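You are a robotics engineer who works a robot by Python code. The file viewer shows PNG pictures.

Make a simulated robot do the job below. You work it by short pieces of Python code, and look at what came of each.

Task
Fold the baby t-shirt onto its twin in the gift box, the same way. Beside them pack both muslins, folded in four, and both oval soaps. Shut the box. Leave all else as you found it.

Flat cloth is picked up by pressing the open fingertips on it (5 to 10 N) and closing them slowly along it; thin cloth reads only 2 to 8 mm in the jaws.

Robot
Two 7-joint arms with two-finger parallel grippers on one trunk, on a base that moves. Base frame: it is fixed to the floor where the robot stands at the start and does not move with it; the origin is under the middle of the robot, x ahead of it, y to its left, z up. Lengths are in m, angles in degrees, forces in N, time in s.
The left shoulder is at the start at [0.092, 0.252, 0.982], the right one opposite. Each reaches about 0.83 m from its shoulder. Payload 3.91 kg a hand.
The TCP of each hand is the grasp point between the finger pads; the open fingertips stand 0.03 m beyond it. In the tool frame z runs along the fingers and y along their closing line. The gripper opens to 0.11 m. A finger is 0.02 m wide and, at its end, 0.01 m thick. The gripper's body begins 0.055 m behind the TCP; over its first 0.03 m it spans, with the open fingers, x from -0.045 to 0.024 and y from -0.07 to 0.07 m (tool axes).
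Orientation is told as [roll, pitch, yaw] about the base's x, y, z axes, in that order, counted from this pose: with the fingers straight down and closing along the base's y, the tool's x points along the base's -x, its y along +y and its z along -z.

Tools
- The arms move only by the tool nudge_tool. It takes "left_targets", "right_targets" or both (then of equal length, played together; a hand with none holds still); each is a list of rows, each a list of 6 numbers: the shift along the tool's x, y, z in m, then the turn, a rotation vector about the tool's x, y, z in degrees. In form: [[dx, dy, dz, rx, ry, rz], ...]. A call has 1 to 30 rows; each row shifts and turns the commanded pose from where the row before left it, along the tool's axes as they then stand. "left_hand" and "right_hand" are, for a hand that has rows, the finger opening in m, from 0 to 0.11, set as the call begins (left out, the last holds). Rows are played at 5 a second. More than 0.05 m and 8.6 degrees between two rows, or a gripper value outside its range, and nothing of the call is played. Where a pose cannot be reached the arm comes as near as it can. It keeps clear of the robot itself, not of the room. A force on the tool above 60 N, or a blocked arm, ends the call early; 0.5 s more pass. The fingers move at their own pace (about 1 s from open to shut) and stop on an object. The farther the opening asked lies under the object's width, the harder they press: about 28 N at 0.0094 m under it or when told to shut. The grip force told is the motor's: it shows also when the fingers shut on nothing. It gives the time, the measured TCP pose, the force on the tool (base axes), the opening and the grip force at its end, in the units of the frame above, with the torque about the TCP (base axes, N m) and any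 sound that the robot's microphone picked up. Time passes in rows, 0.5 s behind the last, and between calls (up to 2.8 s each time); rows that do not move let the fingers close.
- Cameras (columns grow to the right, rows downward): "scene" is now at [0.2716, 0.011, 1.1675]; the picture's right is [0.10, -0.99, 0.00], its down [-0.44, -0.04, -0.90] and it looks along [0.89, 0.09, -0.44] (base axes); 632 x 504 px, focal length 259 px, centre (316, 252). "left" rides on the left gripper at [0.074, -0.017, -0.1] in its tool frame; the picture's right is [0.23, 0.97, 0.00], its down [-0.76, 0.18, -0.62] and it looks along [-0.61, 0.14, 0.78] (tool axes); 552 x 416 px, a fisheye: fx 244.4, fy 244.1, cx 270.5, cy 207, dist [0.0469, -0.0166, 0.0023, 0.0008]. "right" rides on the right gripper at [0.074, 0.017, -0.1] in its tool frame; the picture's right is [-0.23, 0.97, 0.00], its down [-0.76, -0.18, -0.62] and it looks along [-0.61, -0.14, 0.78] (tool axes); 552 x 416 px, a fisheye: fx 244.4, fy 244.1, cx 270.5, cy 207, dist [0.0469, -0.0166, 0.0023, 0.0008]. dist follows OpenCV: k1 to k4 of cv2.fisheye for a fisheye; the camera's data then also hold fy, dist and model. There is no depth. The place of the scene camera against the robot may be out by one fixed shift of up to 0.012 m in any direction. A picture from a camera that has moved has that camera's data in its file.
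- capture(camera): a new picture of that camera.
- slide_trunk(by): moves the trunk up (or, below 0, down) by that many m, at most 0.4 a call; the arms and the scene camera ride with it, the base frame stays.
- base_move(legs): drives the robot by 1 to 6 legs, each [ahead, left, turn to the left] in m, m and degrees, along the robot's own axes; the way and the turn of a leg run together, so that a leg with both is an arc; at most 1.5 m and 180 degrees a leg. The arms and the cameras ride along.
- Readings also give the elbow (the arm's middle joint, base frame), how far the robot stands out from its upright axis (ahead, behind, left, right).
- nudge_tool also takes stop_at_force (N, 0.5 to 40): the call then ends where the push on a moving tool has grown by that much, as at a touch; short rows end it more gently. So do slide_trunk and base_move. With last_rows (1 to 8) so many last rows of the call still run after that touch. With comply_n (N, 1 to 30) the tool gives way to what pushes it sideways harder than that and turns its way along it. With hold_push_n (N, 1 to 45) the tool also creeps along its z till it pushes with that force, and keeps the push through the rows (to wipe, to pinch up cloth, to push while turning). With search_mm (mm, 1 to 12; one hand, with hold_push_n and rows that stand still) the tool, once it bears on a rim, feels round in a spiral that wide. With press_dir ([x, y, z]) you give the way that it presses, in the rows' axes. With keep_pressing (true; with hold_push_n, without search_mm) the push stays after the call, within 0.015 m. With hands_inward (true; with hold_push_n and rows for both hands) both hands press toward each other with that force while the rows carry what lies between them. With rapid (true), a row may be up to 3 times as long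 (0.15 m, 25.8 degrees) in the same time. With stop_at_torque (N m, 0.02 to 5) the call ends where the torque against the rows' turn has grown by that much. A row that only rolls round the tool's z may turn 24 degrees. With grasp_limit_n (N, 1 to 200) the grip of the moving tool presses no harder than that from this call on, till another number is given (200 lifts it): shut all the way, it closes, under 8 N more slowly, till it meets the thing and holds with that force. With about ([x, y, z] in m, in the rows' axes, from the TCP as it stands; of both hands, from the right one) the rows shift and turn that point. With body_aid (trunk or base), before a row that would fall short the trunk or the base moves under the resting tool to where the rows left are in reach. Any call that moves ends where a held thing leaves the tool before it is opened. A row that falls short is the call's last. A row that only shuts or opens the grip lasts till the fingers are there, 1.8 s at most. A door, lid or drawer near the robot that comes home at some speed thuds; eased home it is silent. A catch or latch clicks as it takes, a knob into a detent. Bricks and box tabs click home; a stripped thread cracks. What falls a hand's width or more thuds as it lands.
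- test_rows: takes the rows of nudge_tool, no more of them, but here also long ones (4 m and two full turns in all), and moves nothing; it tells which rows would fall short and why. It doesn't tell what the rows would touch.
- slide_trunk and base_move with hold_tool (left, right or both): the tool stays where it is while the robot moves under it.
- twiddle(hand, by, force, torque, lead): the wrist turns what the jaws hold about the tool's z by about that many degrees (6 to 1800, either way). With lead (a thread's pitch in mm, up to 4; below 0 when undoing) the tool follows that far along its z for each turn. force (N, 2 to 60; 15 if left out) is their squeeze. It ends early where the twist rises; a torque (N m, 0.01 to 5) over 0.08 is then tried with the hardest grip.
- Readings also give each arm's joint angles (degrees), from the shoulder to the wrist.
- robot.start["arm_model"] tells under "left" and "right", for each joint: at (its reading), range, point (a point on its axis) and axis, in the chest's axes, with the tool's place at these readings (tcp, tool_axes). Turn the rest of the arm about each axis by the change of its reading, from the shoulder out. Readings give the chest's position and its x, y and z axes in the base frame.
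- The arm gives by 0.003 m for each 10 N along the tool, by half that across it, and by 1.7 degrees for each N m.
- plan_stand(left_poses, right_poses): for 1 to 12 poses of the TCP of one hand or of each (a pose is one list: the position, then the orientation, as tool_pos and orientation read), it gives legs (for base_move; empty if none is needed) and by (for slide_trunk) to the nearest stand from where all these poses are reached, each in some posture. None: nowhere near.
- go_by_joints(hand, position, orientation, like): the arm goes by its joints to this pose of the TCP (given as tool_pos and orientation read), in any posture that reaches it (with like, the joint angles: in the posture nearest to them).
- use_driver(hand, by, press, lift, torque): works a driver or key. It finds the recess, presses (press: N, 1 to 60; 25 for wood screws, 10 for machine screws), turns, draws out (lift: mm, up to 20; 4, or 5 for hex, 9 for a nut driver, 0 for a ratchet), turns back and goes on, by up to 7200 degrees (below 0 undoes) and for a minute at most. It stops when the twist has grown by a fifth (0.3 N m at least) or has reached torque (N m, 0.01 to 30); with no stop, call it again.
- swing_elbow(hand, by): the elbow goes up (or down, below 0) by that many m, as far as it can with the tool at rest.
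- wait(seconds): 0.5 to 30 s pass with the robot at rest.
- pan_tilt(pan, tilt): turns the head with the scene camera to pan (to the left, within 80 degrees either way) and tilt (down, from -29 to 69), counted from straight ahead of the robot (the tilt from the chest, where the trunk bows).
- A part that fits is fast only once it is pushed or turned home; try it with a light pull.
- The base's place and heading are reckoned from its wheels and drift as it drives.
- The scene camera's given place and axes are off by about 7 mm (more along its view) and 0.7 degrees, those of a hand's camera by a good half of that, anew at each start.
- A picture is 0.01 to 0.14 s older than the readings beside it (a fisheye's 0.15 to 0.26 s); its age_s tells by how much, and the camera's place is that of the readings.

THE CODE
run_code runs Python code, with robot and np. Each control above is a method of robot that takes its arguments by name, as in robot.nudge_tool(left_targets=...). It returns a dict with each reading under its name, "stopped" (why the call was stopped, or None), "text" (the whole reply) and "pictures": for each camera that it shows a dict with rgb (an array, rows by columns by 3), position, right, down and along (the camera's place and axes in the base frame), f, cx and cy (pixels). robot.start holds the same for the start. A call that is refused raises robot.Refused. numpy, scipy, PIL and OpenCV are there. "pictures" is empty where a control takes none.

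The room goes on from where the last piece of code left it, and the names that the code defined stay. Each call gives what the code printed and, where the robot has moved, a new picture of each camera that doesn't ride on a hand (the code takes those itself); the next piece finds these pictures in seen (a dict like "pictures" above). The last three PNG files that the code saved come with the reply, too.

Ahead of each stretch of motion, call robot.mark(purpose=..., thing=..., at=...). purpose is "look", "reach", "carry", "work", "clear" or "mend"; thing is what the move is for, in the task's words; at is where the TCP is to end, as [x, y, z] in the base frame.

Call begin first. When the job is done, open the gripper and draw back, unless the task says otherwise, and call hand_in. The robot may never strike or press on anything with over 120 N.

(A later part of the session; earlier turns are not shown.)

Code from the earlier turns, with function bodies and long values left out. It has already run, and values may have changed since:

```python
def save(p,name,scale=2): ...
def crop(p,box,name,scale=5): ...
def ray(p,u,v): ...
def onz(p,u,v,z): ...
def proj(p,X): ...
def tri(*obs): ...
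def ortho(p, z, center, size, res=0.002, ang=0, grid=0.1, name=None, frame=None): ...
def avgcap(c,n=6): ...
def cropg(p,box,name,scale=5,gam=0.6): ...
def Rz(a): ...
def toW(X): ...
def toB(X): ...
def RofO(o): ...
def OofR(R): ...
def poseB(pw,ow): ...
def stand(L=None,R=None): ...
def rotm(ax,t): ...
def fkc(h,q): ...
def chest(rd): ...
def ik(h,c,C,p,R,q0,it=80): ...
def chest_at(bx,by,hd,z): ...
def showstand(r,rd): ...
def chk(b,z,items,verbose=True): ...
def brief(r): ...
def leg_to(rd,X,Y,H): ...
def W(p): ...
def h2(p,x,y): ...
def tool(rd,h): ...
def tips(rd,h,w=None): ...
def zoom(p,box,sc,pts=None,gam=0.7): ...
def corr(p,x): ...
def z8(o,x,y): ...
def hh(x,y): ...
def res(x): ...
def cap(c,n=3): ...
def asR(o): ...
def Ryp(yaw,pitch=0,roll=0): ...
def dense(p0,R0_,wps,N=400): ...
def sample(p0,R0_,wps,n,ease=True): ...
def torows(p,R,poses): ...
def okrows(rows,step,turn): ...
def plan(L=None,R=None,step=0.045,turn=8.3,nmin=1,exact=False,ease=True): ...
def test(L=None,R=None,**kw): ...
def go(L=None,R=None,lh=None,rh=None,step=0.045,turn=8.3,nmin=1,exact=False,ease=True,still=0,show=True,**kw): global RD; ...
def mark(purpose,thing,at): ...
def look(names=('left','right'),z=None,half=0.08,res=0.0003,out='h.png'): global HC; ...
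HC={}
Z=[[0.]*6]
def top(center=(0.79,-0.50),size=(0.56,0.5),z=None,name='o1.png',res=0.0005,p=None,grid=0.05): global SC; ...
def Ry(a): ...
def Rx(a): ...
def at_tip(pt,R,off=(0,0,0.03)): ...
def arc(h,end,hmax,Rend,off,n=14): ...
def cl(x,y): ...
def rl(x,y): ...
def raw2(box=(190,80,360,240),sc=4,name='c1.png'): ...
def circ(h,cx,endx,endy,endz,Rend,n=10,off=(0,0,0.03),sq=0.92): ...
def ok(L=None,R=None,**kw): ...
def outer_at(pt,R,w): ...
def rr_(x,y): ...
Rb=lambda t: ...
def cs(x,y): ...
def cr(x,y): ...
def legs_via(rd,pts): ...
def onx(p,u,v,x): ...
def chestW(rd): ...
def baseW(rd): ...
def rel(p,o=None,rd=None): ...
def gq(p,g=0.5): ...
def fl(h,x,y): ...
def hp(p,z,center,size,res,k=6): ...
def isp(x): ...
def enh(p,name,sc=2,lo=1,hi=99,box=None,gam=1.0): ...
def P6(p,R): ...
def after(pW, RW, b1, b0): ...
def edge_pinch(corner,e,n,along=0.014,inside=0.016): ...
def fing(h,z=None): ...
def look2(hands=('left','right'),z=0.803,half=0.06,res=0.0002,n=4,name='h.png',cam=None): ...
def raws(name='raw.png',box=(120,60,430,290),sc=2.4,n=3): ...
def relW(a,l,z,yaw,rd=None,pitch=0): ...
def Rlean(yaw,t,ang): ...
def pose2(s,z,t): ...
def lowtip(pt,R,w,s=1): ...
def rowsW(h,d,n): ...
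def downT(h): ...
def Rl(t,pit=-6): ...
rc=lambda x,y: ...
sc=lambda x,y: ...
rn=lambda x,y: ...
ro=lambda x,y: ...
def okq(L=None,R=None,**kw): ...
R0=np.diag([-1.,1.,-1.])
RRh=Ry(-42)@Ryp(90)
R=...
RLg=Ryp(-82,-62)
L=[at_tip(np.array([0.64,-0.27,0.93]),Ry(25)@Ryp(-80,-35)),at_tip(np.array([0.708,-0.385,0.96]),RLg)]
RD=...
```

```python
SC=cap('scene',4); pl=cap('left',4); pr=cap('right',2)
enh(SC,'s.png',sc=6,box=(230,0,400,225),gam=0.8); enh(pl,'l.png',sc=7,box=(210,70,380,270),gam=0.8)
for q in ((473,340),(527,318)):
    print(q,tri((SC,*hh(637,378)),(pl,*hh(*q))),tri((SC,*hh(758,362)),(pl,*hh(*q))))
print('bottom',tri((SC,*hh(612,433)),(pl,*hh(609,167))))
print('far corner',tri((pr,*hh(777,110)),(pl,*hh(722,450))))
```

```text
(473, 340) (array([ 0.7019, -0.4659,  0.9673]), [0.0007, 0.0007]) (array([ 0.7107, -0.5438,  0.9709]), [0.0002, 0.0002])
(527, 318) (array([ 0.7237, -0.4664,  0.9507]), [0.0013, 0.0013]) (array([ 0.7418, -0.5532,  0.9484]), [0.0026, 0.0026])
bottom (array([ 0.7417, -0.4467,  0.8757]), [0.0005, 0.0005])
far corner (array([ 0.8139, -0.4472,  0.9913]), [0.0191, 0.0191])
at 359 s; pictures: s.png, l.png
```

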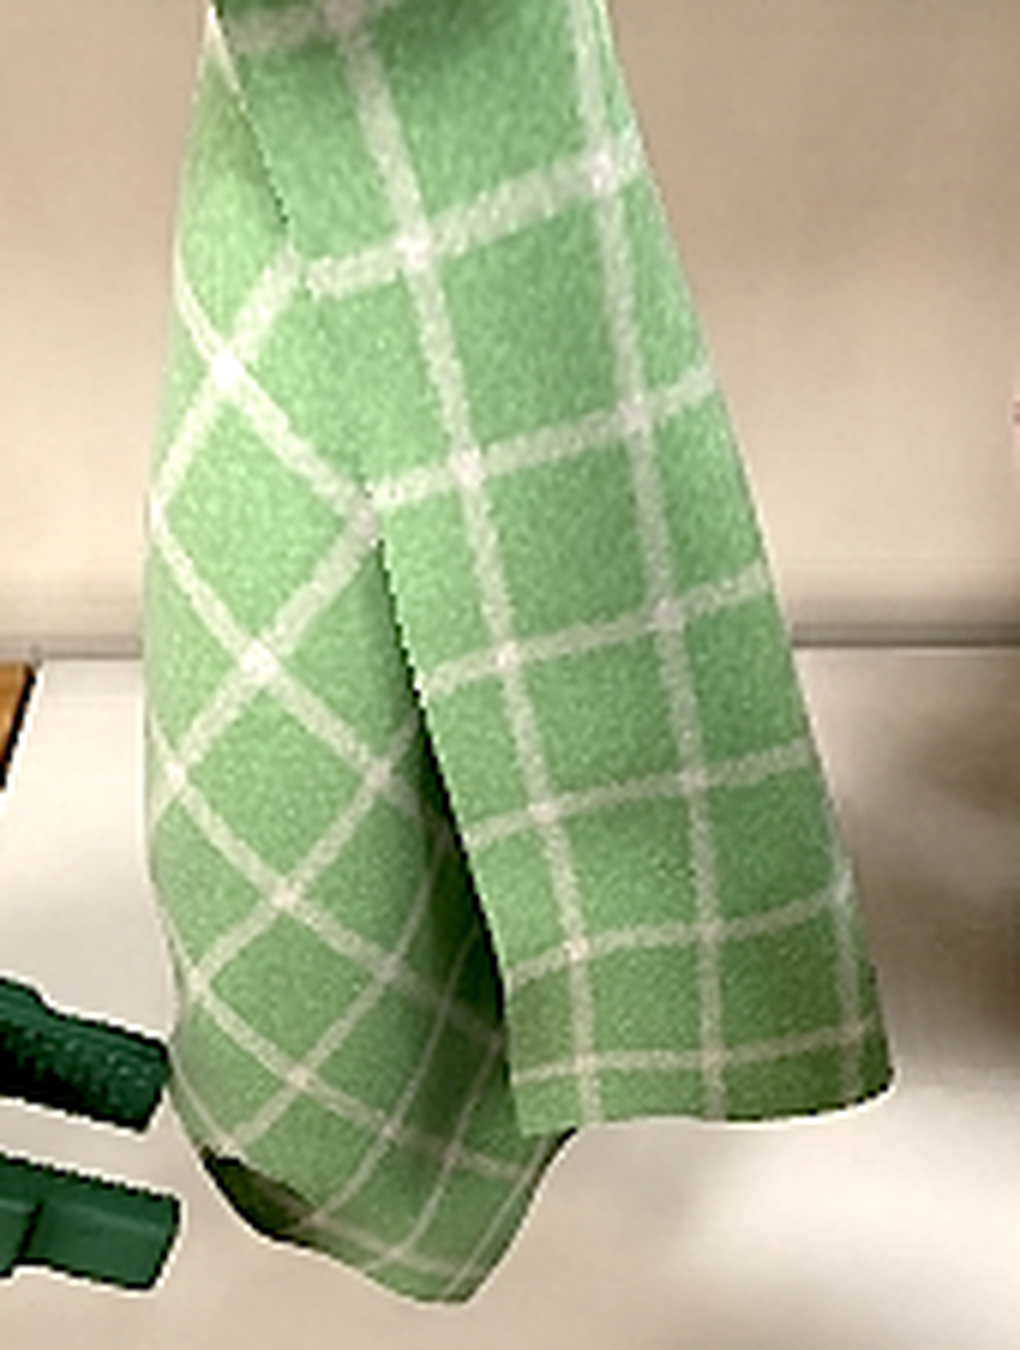

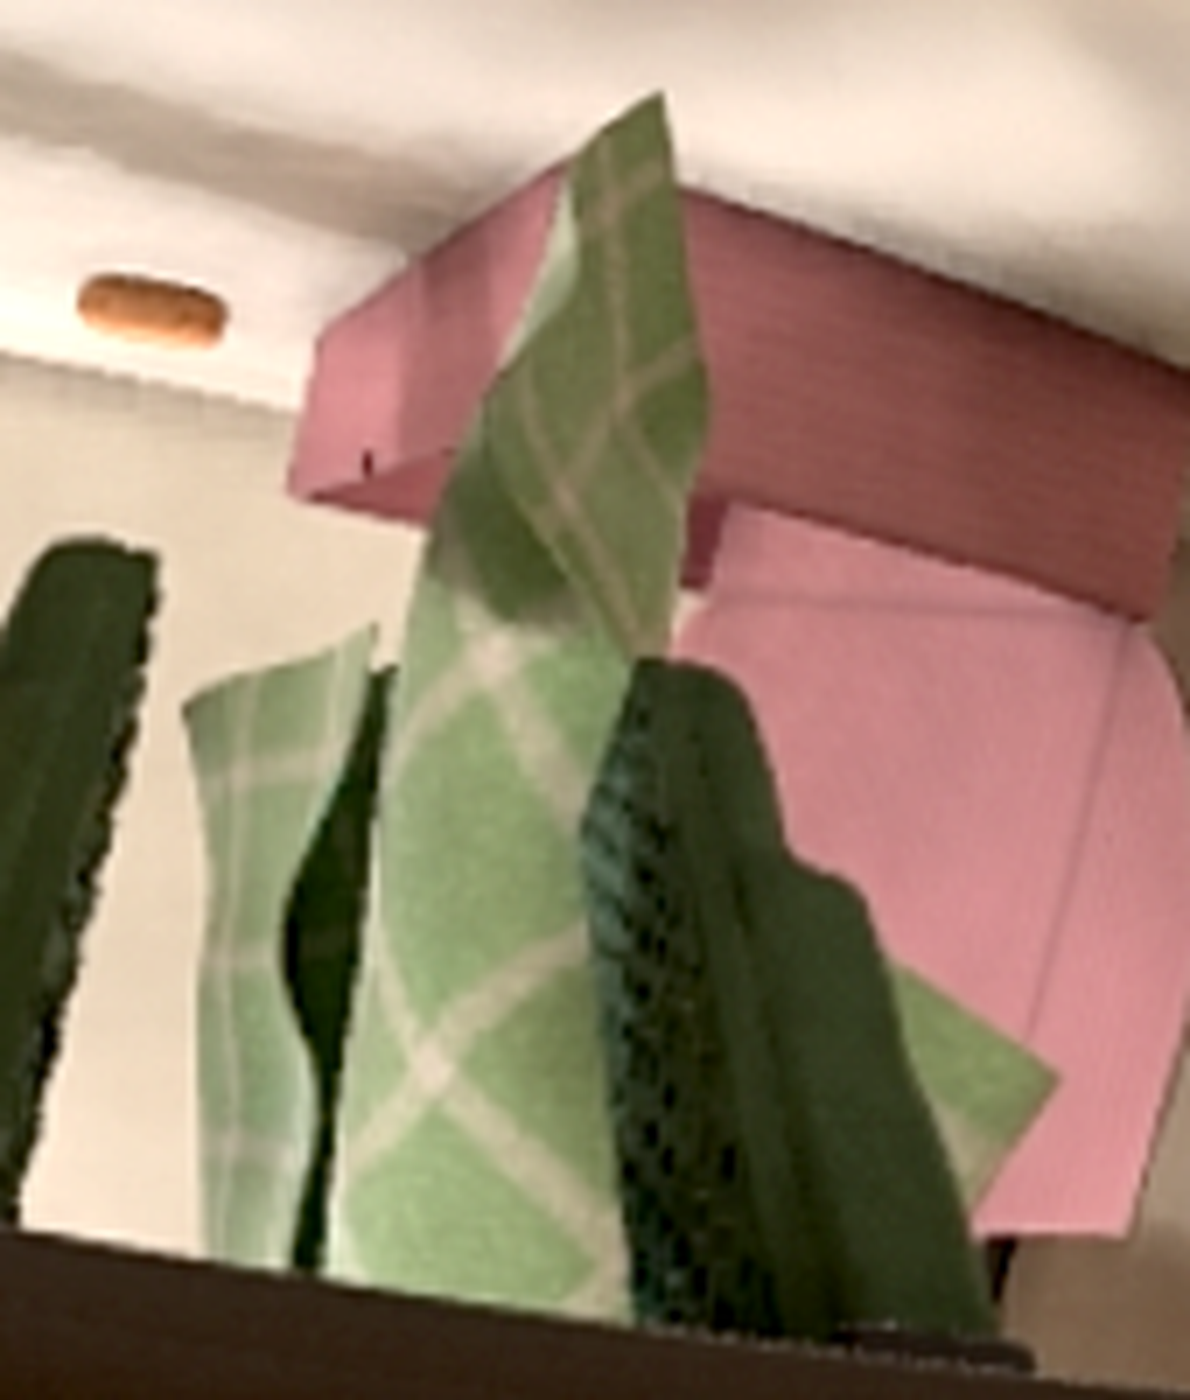

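```python
s_=lambda x,y:(SC,230+x/6,y/6); l_=lambda x,y:(pl,210+x/7,70+y/7)
print('corner',tri(s_(521,1133),l_(375,624)))
print('edge l1',tri(s_(513,1080),l_(342,755)),'edge l2',tri(s_(505,980),l_(287,940)),'edge l3',tri(s_(472,835),l_(312,1150)))
print('bulge1',tri(s_(200,995),l_(497,665)),'bulge2',tri(s_(175,775),l_(433,1070)))
print('alt',tri(s_(232,1150),l_(497,665)),tri(s_(200,995),l_(433,1070)))
print('x',tri(s_(300,1078),l_(400,750)),tri(s_(285,895),l_(345,1160)))
for yaw in (-60,-70):
  for pit in (-88,-78):
    Rr=Ryp(yaw,pit); zt=Rr[:,2]; tgt=np.array([0.717,-0.486,0.964])
    L=[at_tip(tgt-zt*0.085,Rr),at_tip(tgt,Rr)]
    print(yaw,pit,okq(L,None))
```

```text
corner (array([ 0.7235, -0.4644,  0.9509]), [0.0014, 0.0014])
edge l1 (array([ 0.7219, -0.4625,  0.9684]), [0.0021, 0.0021]) edge l2 (array([ 0.7199, -0.461 ,  0.9947]), [0.0014, 0.0014]) edge l3 (array([ 0.7279, -0.4551,  1.0216]), [0.0013, 0.0013])
bulge1 (array([ 0.7308, -0.397 ,  0.9657]), [0.0142, 0.0142]) bulge2 (array([ 0.7352, -0.4035,  1.0117]), [0.0165, 0.0165])
alt (array([ 0.7207, -0.3985,  0.9522]), [0.0027, 0.0027]) (array([ 0.7229, -0.3974,  0.9923]), [0.0029, 0.0029])
x (array([ 0.7206, -0.4167,  0.9666]), [0.0017, 0.0017]) (array([ 0.7233, -0.4184,  1.0117]), [0.0003, 0.0003])
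-60 -88 (True, '')
-60 -78 (True, '')
-70 -88 (True, '')
-70 -78 (True, '')
at 359 s; pictures: scene
```

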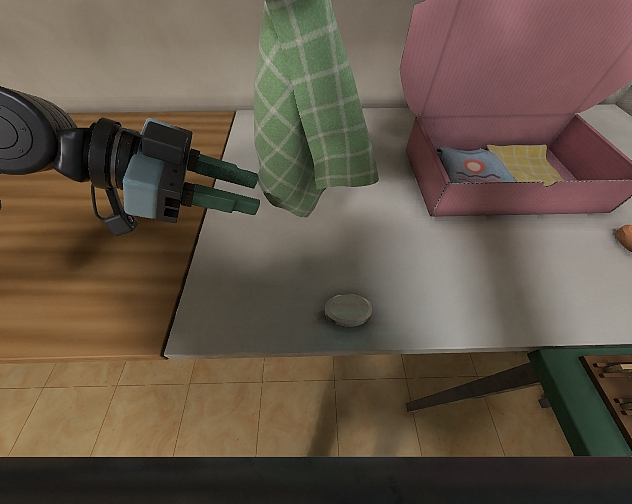

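```python
Rr=Ryp(-58,-87); zt=Rr[:,2]; tgt=np.array([0.7215,-0.484,0.962])
L=[at_tip(np.array([0.68,-0.385,0.962]),Ryp(-68,-76)),at_tip(tgt-zt*0.075,Rr),at_tip(tgt,Rr)]
if ok(L,None):
    mark('reach','green muslin',L[-1][0])
    RD=go(L,None,lh=0.036,step=0.02)
    SC=cap('scene',3); pl=cap('left',3)
    enh(SC,'s.png',sc=6,box=(210,60,400,240),gam=0.8); enh(pl,'l.png',sc=5,box=(160,70,400,270),gam=0.8)
```

```text
l W[ 0.7059 -0.459   0.963 ] o[  1.6 -87.3 -59.3] F[-0.4  0.7 -0.3] w 0.0357 f 0.0
r W[ 0.7588 -0.4605  1.1925] o[-41.9   0.  178. ] F[-0.5  0.3  0.3] w 0.0023 f 16.9
t 362.1 base W[ 0.2212 -0.4506] -1.7 chest z 1.056 stopped: None
left joints allow a turn about the tool's z of: [320.0, -200.0]
at 363 s; pictures: scene, s.png, l.png
```

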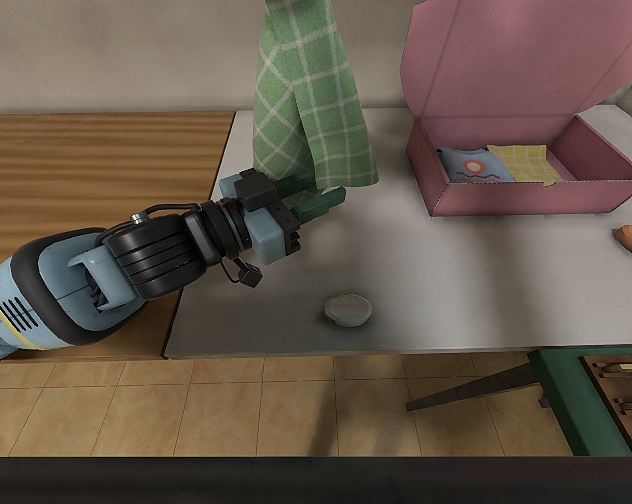

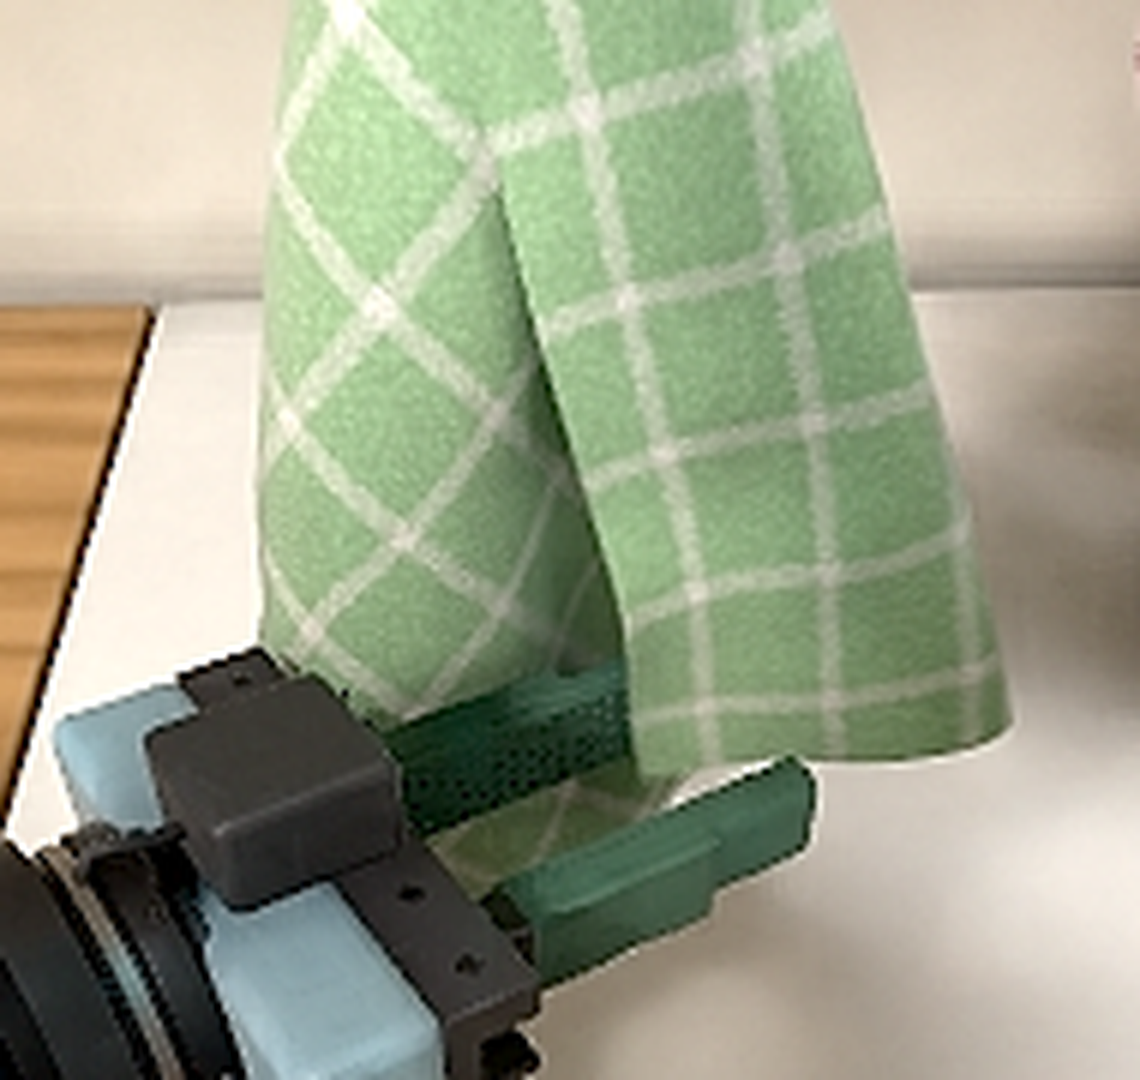

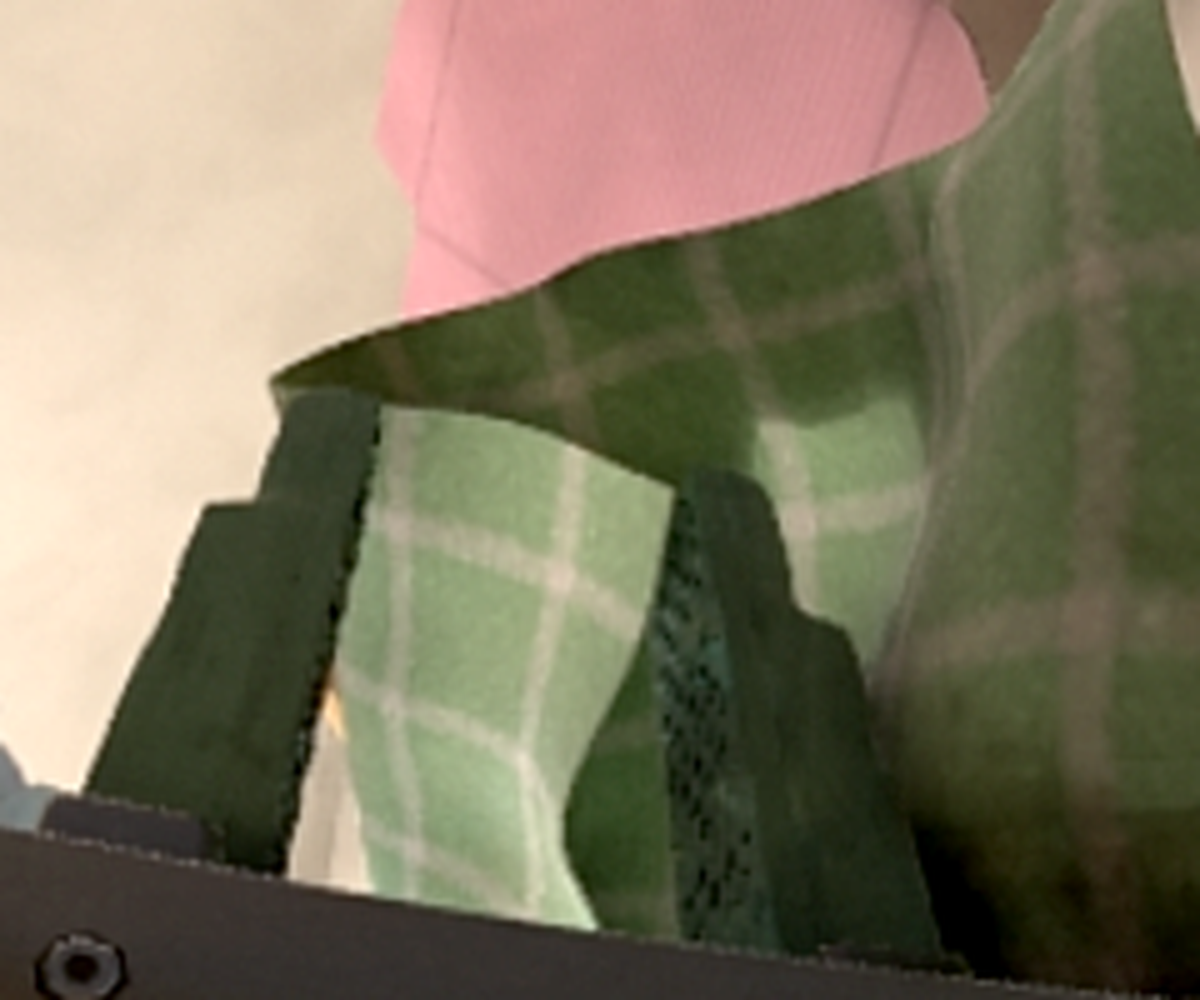

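```python
c_=tri((SC,210+642/6,60+777/6),(pl,160+672/5,70+490/5))[0]
p,Rt=tool(RD,'left'); print(c_,'in tool',Rt.T@(c_-p))
RD=robot.nudge_tool(left_targets=[[0,0.002,0.004,0,0,0]]+Z*5,left_hand=0,grasp_limit_n=20); brief(RD)
SC=cap('scene',3); pl=cap('left',3)
enh(SC,'s.png',sc=6,box=(210,60,400,240),gam=0.8); enh(pl,'l.png',sc=5,box=(160,70,400,270),gam=0.8)
```

```text
[ 0.7251 -0.4641  0.9477] in tool [0.0146 0.0135 0.0153]
l W[ 0.7101 -0.4612  0.9631] o[  1.3 -87.2 -59. ] F[-0.7  0.8  0. ] w 0.0017 f 28.2
r W[ 0.7589 -0.4605  1.1925] o[-41.9   0.  178. ] F[-0.5  0.1  0.2] w 0.0023 f 17.0
t 363.9 base W[ 0.2212 -0.4506] -1.7 chest z 1.056 stopped: None
left joints allow a turn about the tool's z of: [320.0, -200.0]
at 365 s; pictures: scene, s.png, l.png
```

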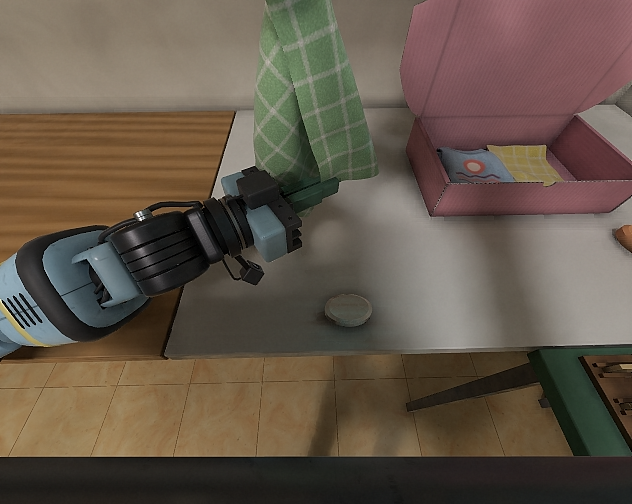

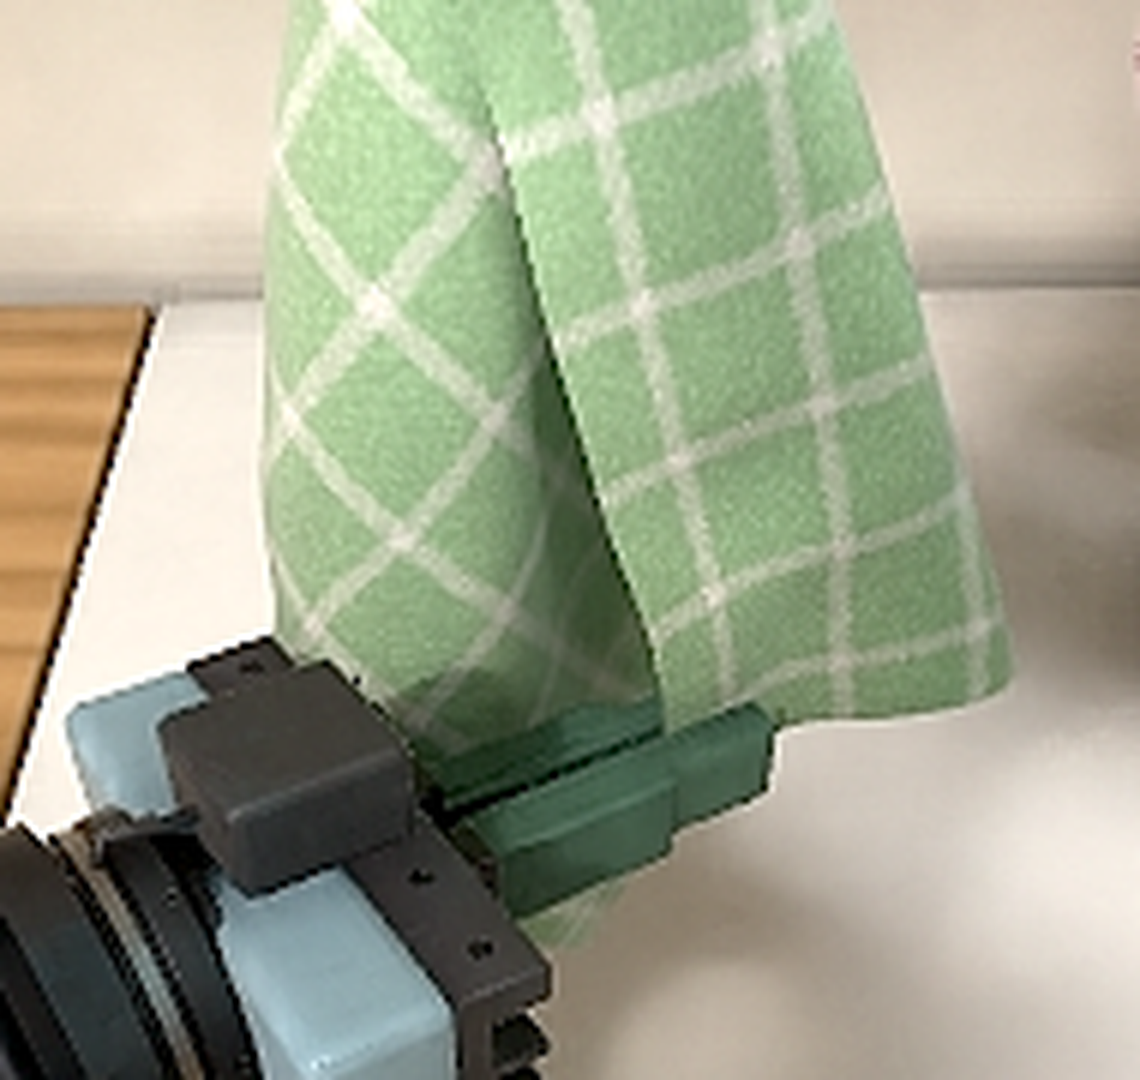

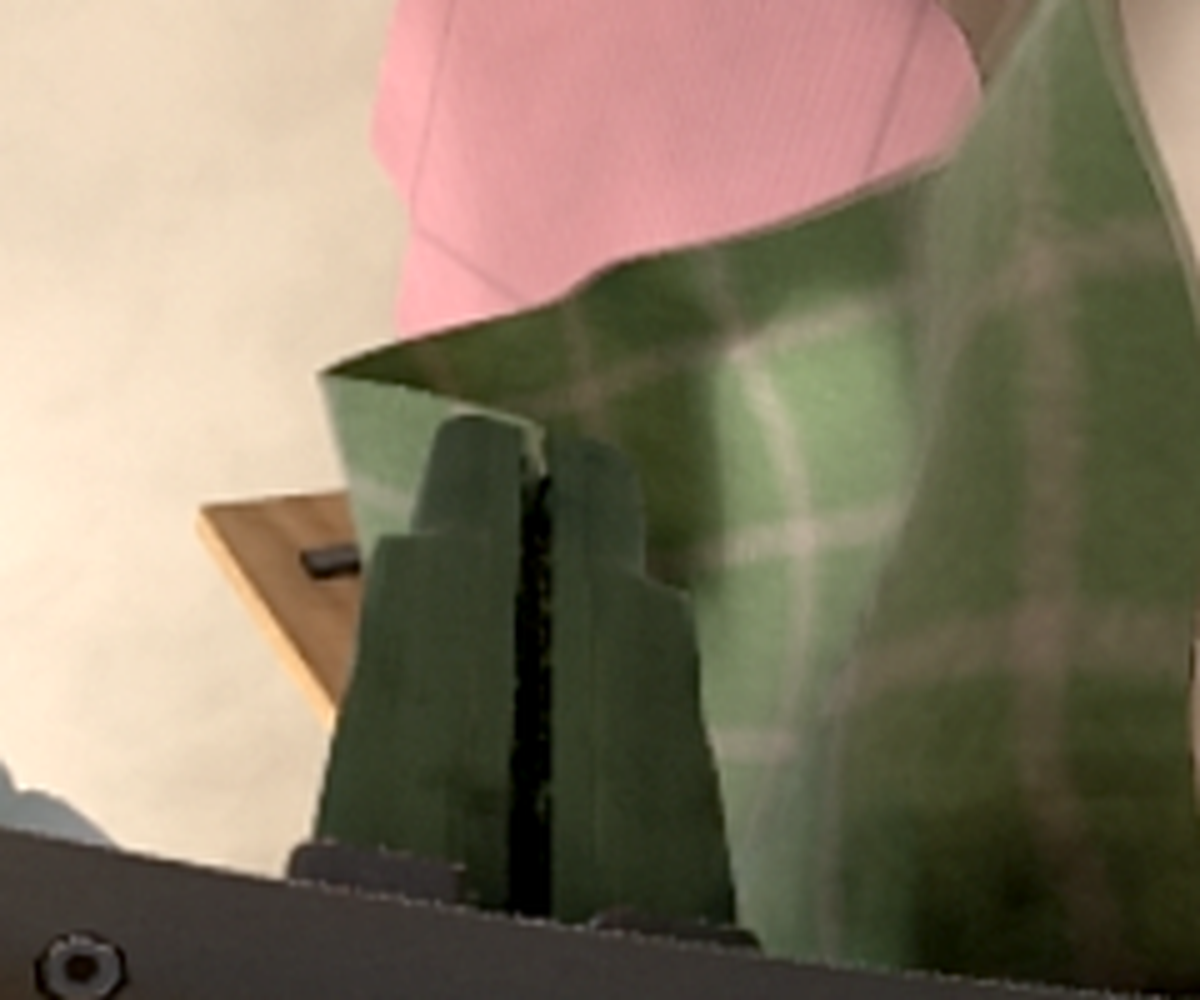

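```python
from scipy.spatial.transform import Rotation as Rot_, Slerp as Slerp_
def slerp_(Ra,Rb_,t): return Slerp_([0,1],Rot_.from_matrix(np.array([Ra,Rb_])))([t]).as_matrix()[0]
pL,RL=tool(RD,'left'); pR,RR=tool(RD,'right'); tL=pL+RL[:,2]*0.03; tR=pR+RR[:,2]*0.03
print(tL,tR,np.linalg.norm(tR-tL))
RLf=Ryp(-90,-5); RRf=Ryp(90,-25)
m0=(tL+tR)/2; m1=np.array([0.675,-0.43,1.115]); d0=(tR-tL)/np.linalg.norm(tR-tL)
L=[];R=[]
for t in np.linspace(0,1,7)[1:]:
    ph=np.radians(-12+102*t); dd=np.array([d0[0]*(1-t),-np.sin(ph),np.cos(ph)]); dd/=np.linalg.norm(dd)
    m=m0+(m1-m0)*t; m[2]=m0[2]+(m1[2]-m0[2])*min(1,t*1.8)
    dist=0.205
    L.append(at_tip(m-dd*dist/2,slerp_(RL,RLf,t))); R.append(at_tip(m+dd*dist/2,slerp_(RR,RRf,t)))
if ok(L,R):
    mark('work','green muslin',R[-1][0])
    RD=go(L,R,step=0.025,turn=6)
    SC=cap('scene',2); save(SC,'s.png'); raws(box=(60,0,500,300),sc=1.7,n=1)
```

```text
[ 0.7261 -0.4865  0.9616] [ 0.7596 -0.4405  1.1702] 0.21616994618300214
l W[ 0.6738 -0.325   1.1446] o[  0.   -4.7 -90. ] F[-0.1 -0.  -0.1] w 0.0017 f 16.8
r W[ 0.6753 -0.545   1.1426] o[ -0.2 -25.2  90.3] F[-0.4  0.  -0.3] w 0.0023 f 16.6
t 369.7 base W[ 0.2212 -0.4506] -1.7 chest z 1.055 stopped: None
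left joints allow a turn about the tool's z of: [150.0, -190.0]
right joints allow a turn about the tool's z of: [200.0, -160.0]
at 371 s; pictures: scene, s.png, raw.png
```

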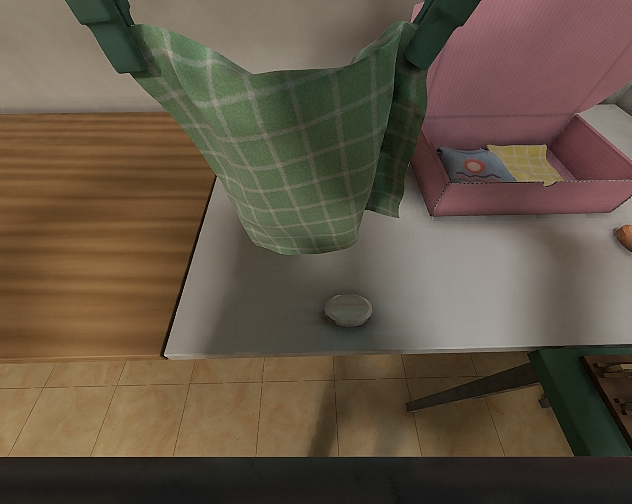

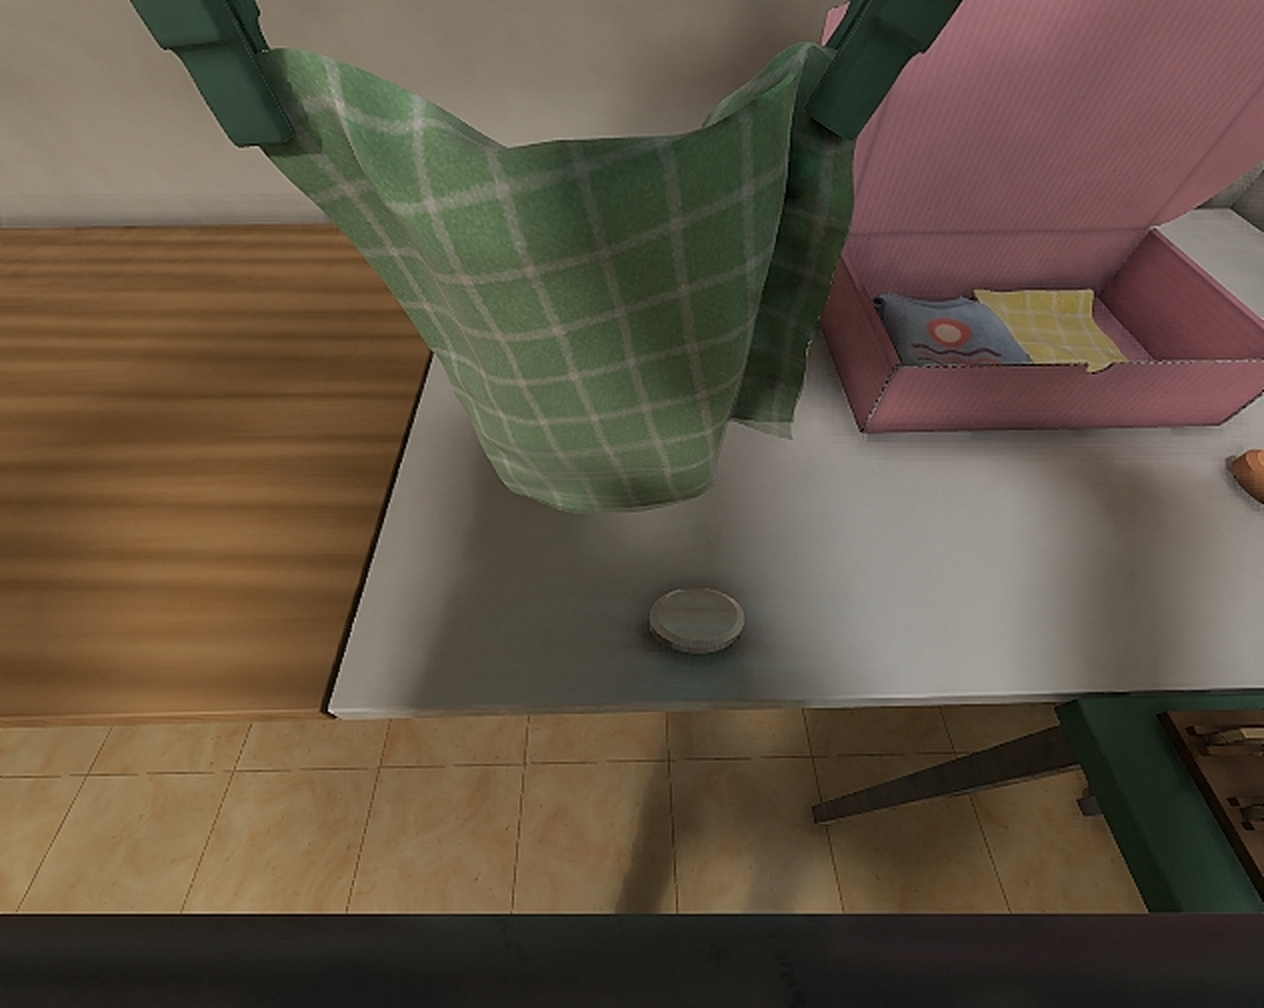

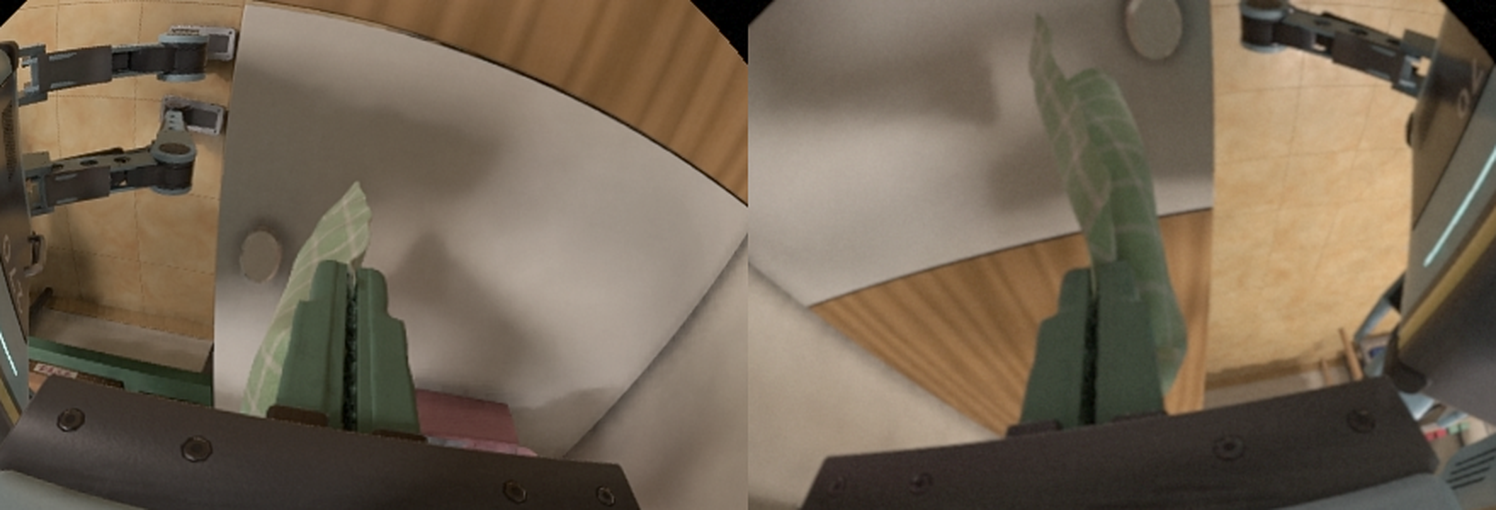

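```python
L=[at_tip(np.array([0.675,-0.312,1.115]),Ryp(-90,0))]; R=[at_tip(np.array([0.675,-0.543,1.115]),Ryp(90,0))]
if ok(L,R):
    RD=go(L,R,turn=5)
    SC=cap('scene',2); save(SC,'s.png'); raws(box=(60,0,500,300),sc=1.7,n=1)
```

```text
l W[ 0.6754 -0.3121  1.1447] o[  0.1  -0.3 -90.2] F[ 0.1 -0.1  0.2] w 0.0017 f 16.7
r W[ 0.6756 -0.5435  1.1444] o[ 0.2  0.2 90. ] F[-0.2  0.2 -0.4] w 0.0023 f 17.2
t 373.4 base W[ 0.2212 -0.4506] -1.7 chest z 1.056 stopped: None
left joints allow a turn about the tool's z of: [150.0, -190.0]
right joints allow a turn about the tool's z of: [200.0, -150.0]
at 374 s; pictures: scene, s.png, raw.png
```

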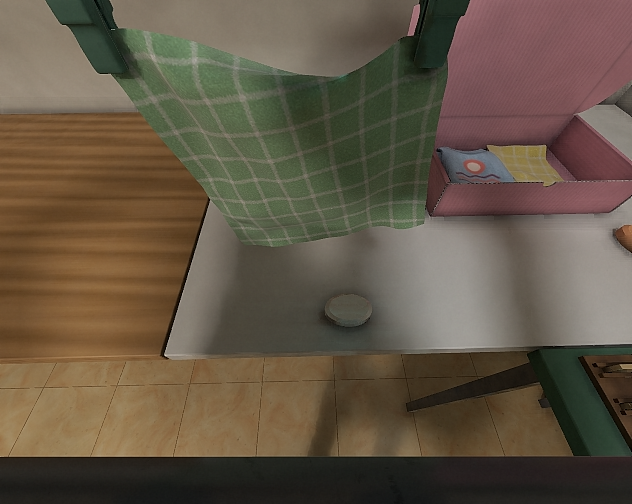

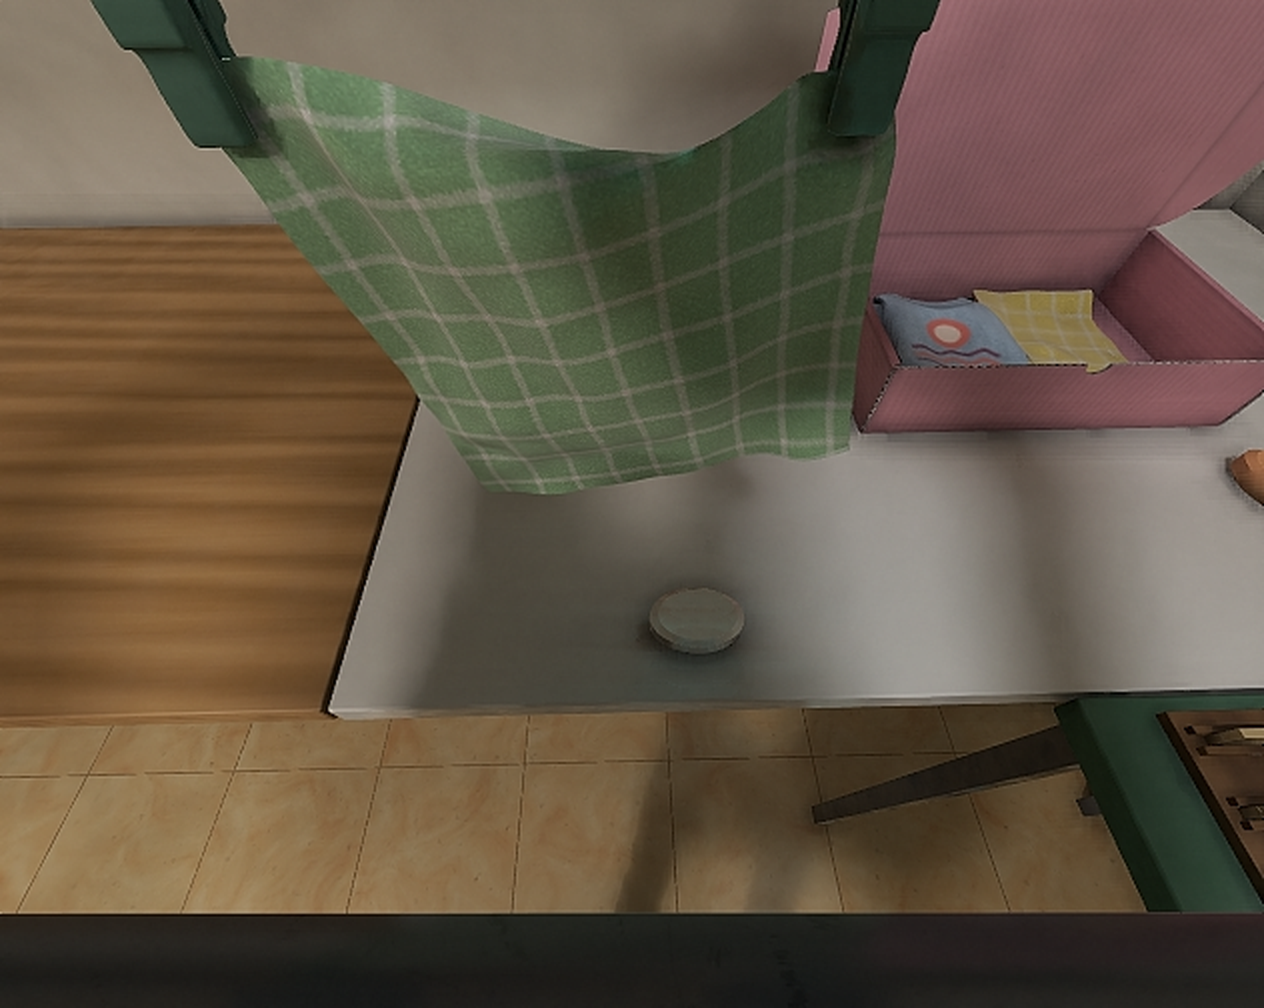

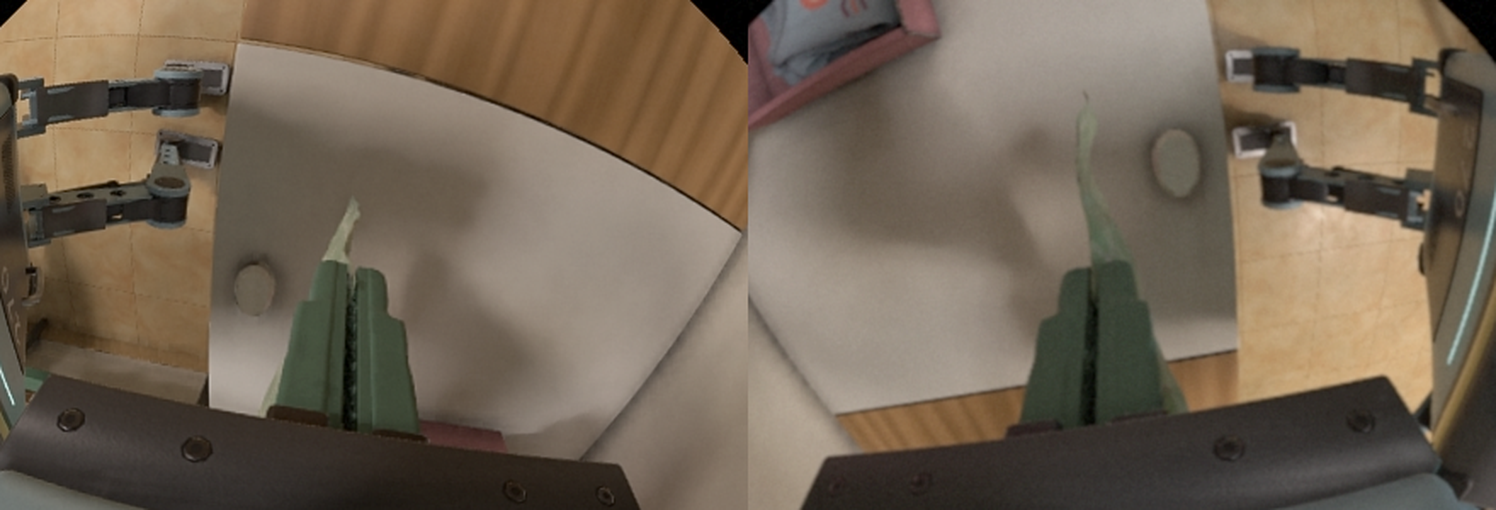

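```python
mark('work','green muslin',[0.99,-0.52,0.88])
RD=robot.base_move(legs=legs_via(RD,[(0.297,-0.435,-1.0)])); brief(RD)
path=[(0.73,-0.405,1.09),(0.772,-0.402,1.055),(0.835,-0.40,1.005),(0.90,-0.40,0.95),(0.955,-0.40,0.90),(0.988,-0.40,0.878)]
hw=0.120
L=[(np.array([x,y+hw,z+0.003]),Ryp(-90)) for x,y,z in path]
R=[(np.array([x,y-hw,z]),Ryp(90)) for x,y,z in path]
if ok(L,R):
    RD=go(L,R,step=0.03)
    SC=cap('scene',3); save(SC,'s.png'); raws(box=(0,0,552,330),sc=1.4)
    ortho(SC,0.804,(0.83,-0.41),(0.4,0.4),res=0.0005,grid=0.05,name='o1.png')
```

```text
l W[ 0.751  -0.2919  1.1444] o[  0.1  -0.3 -89.5] F[ 0.1  0.  -0.2] w 0.0017 f 16.5
r W[ 0.7536 -0.523   1.144 ] o[ 0.3  0.2 90.7] F[-0.3  0.6  0. ] w 0.0023 f 17.3
t 375.7 base W[ 0.2963 -0.4336] -0.8 chest z 1.056 stopped: None
l W[ 0.9868 -0.28    0.8815] o[  0.   -0.2 -90. ] F[ 0.1  0.1 -0.3] w 0.0017 f 16.9
r W[ 0.9874 -0.5202  0.8786] o[-0.2  0.1 89.9] F[-0.4  0.4 -0.4] w 0.0023 f 16.9
t 380.0 base W[ 0.2966 -0.4336] -0.8 chest z 1.056 stopped: None
left joints allow a turn about the tool's z of: [110.0, -230.0]
right joints allow a turn about the tool's z of: [230.0, -110.0]
at 380 s; pictures: scene, s.png, raw.png, o1.png
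```

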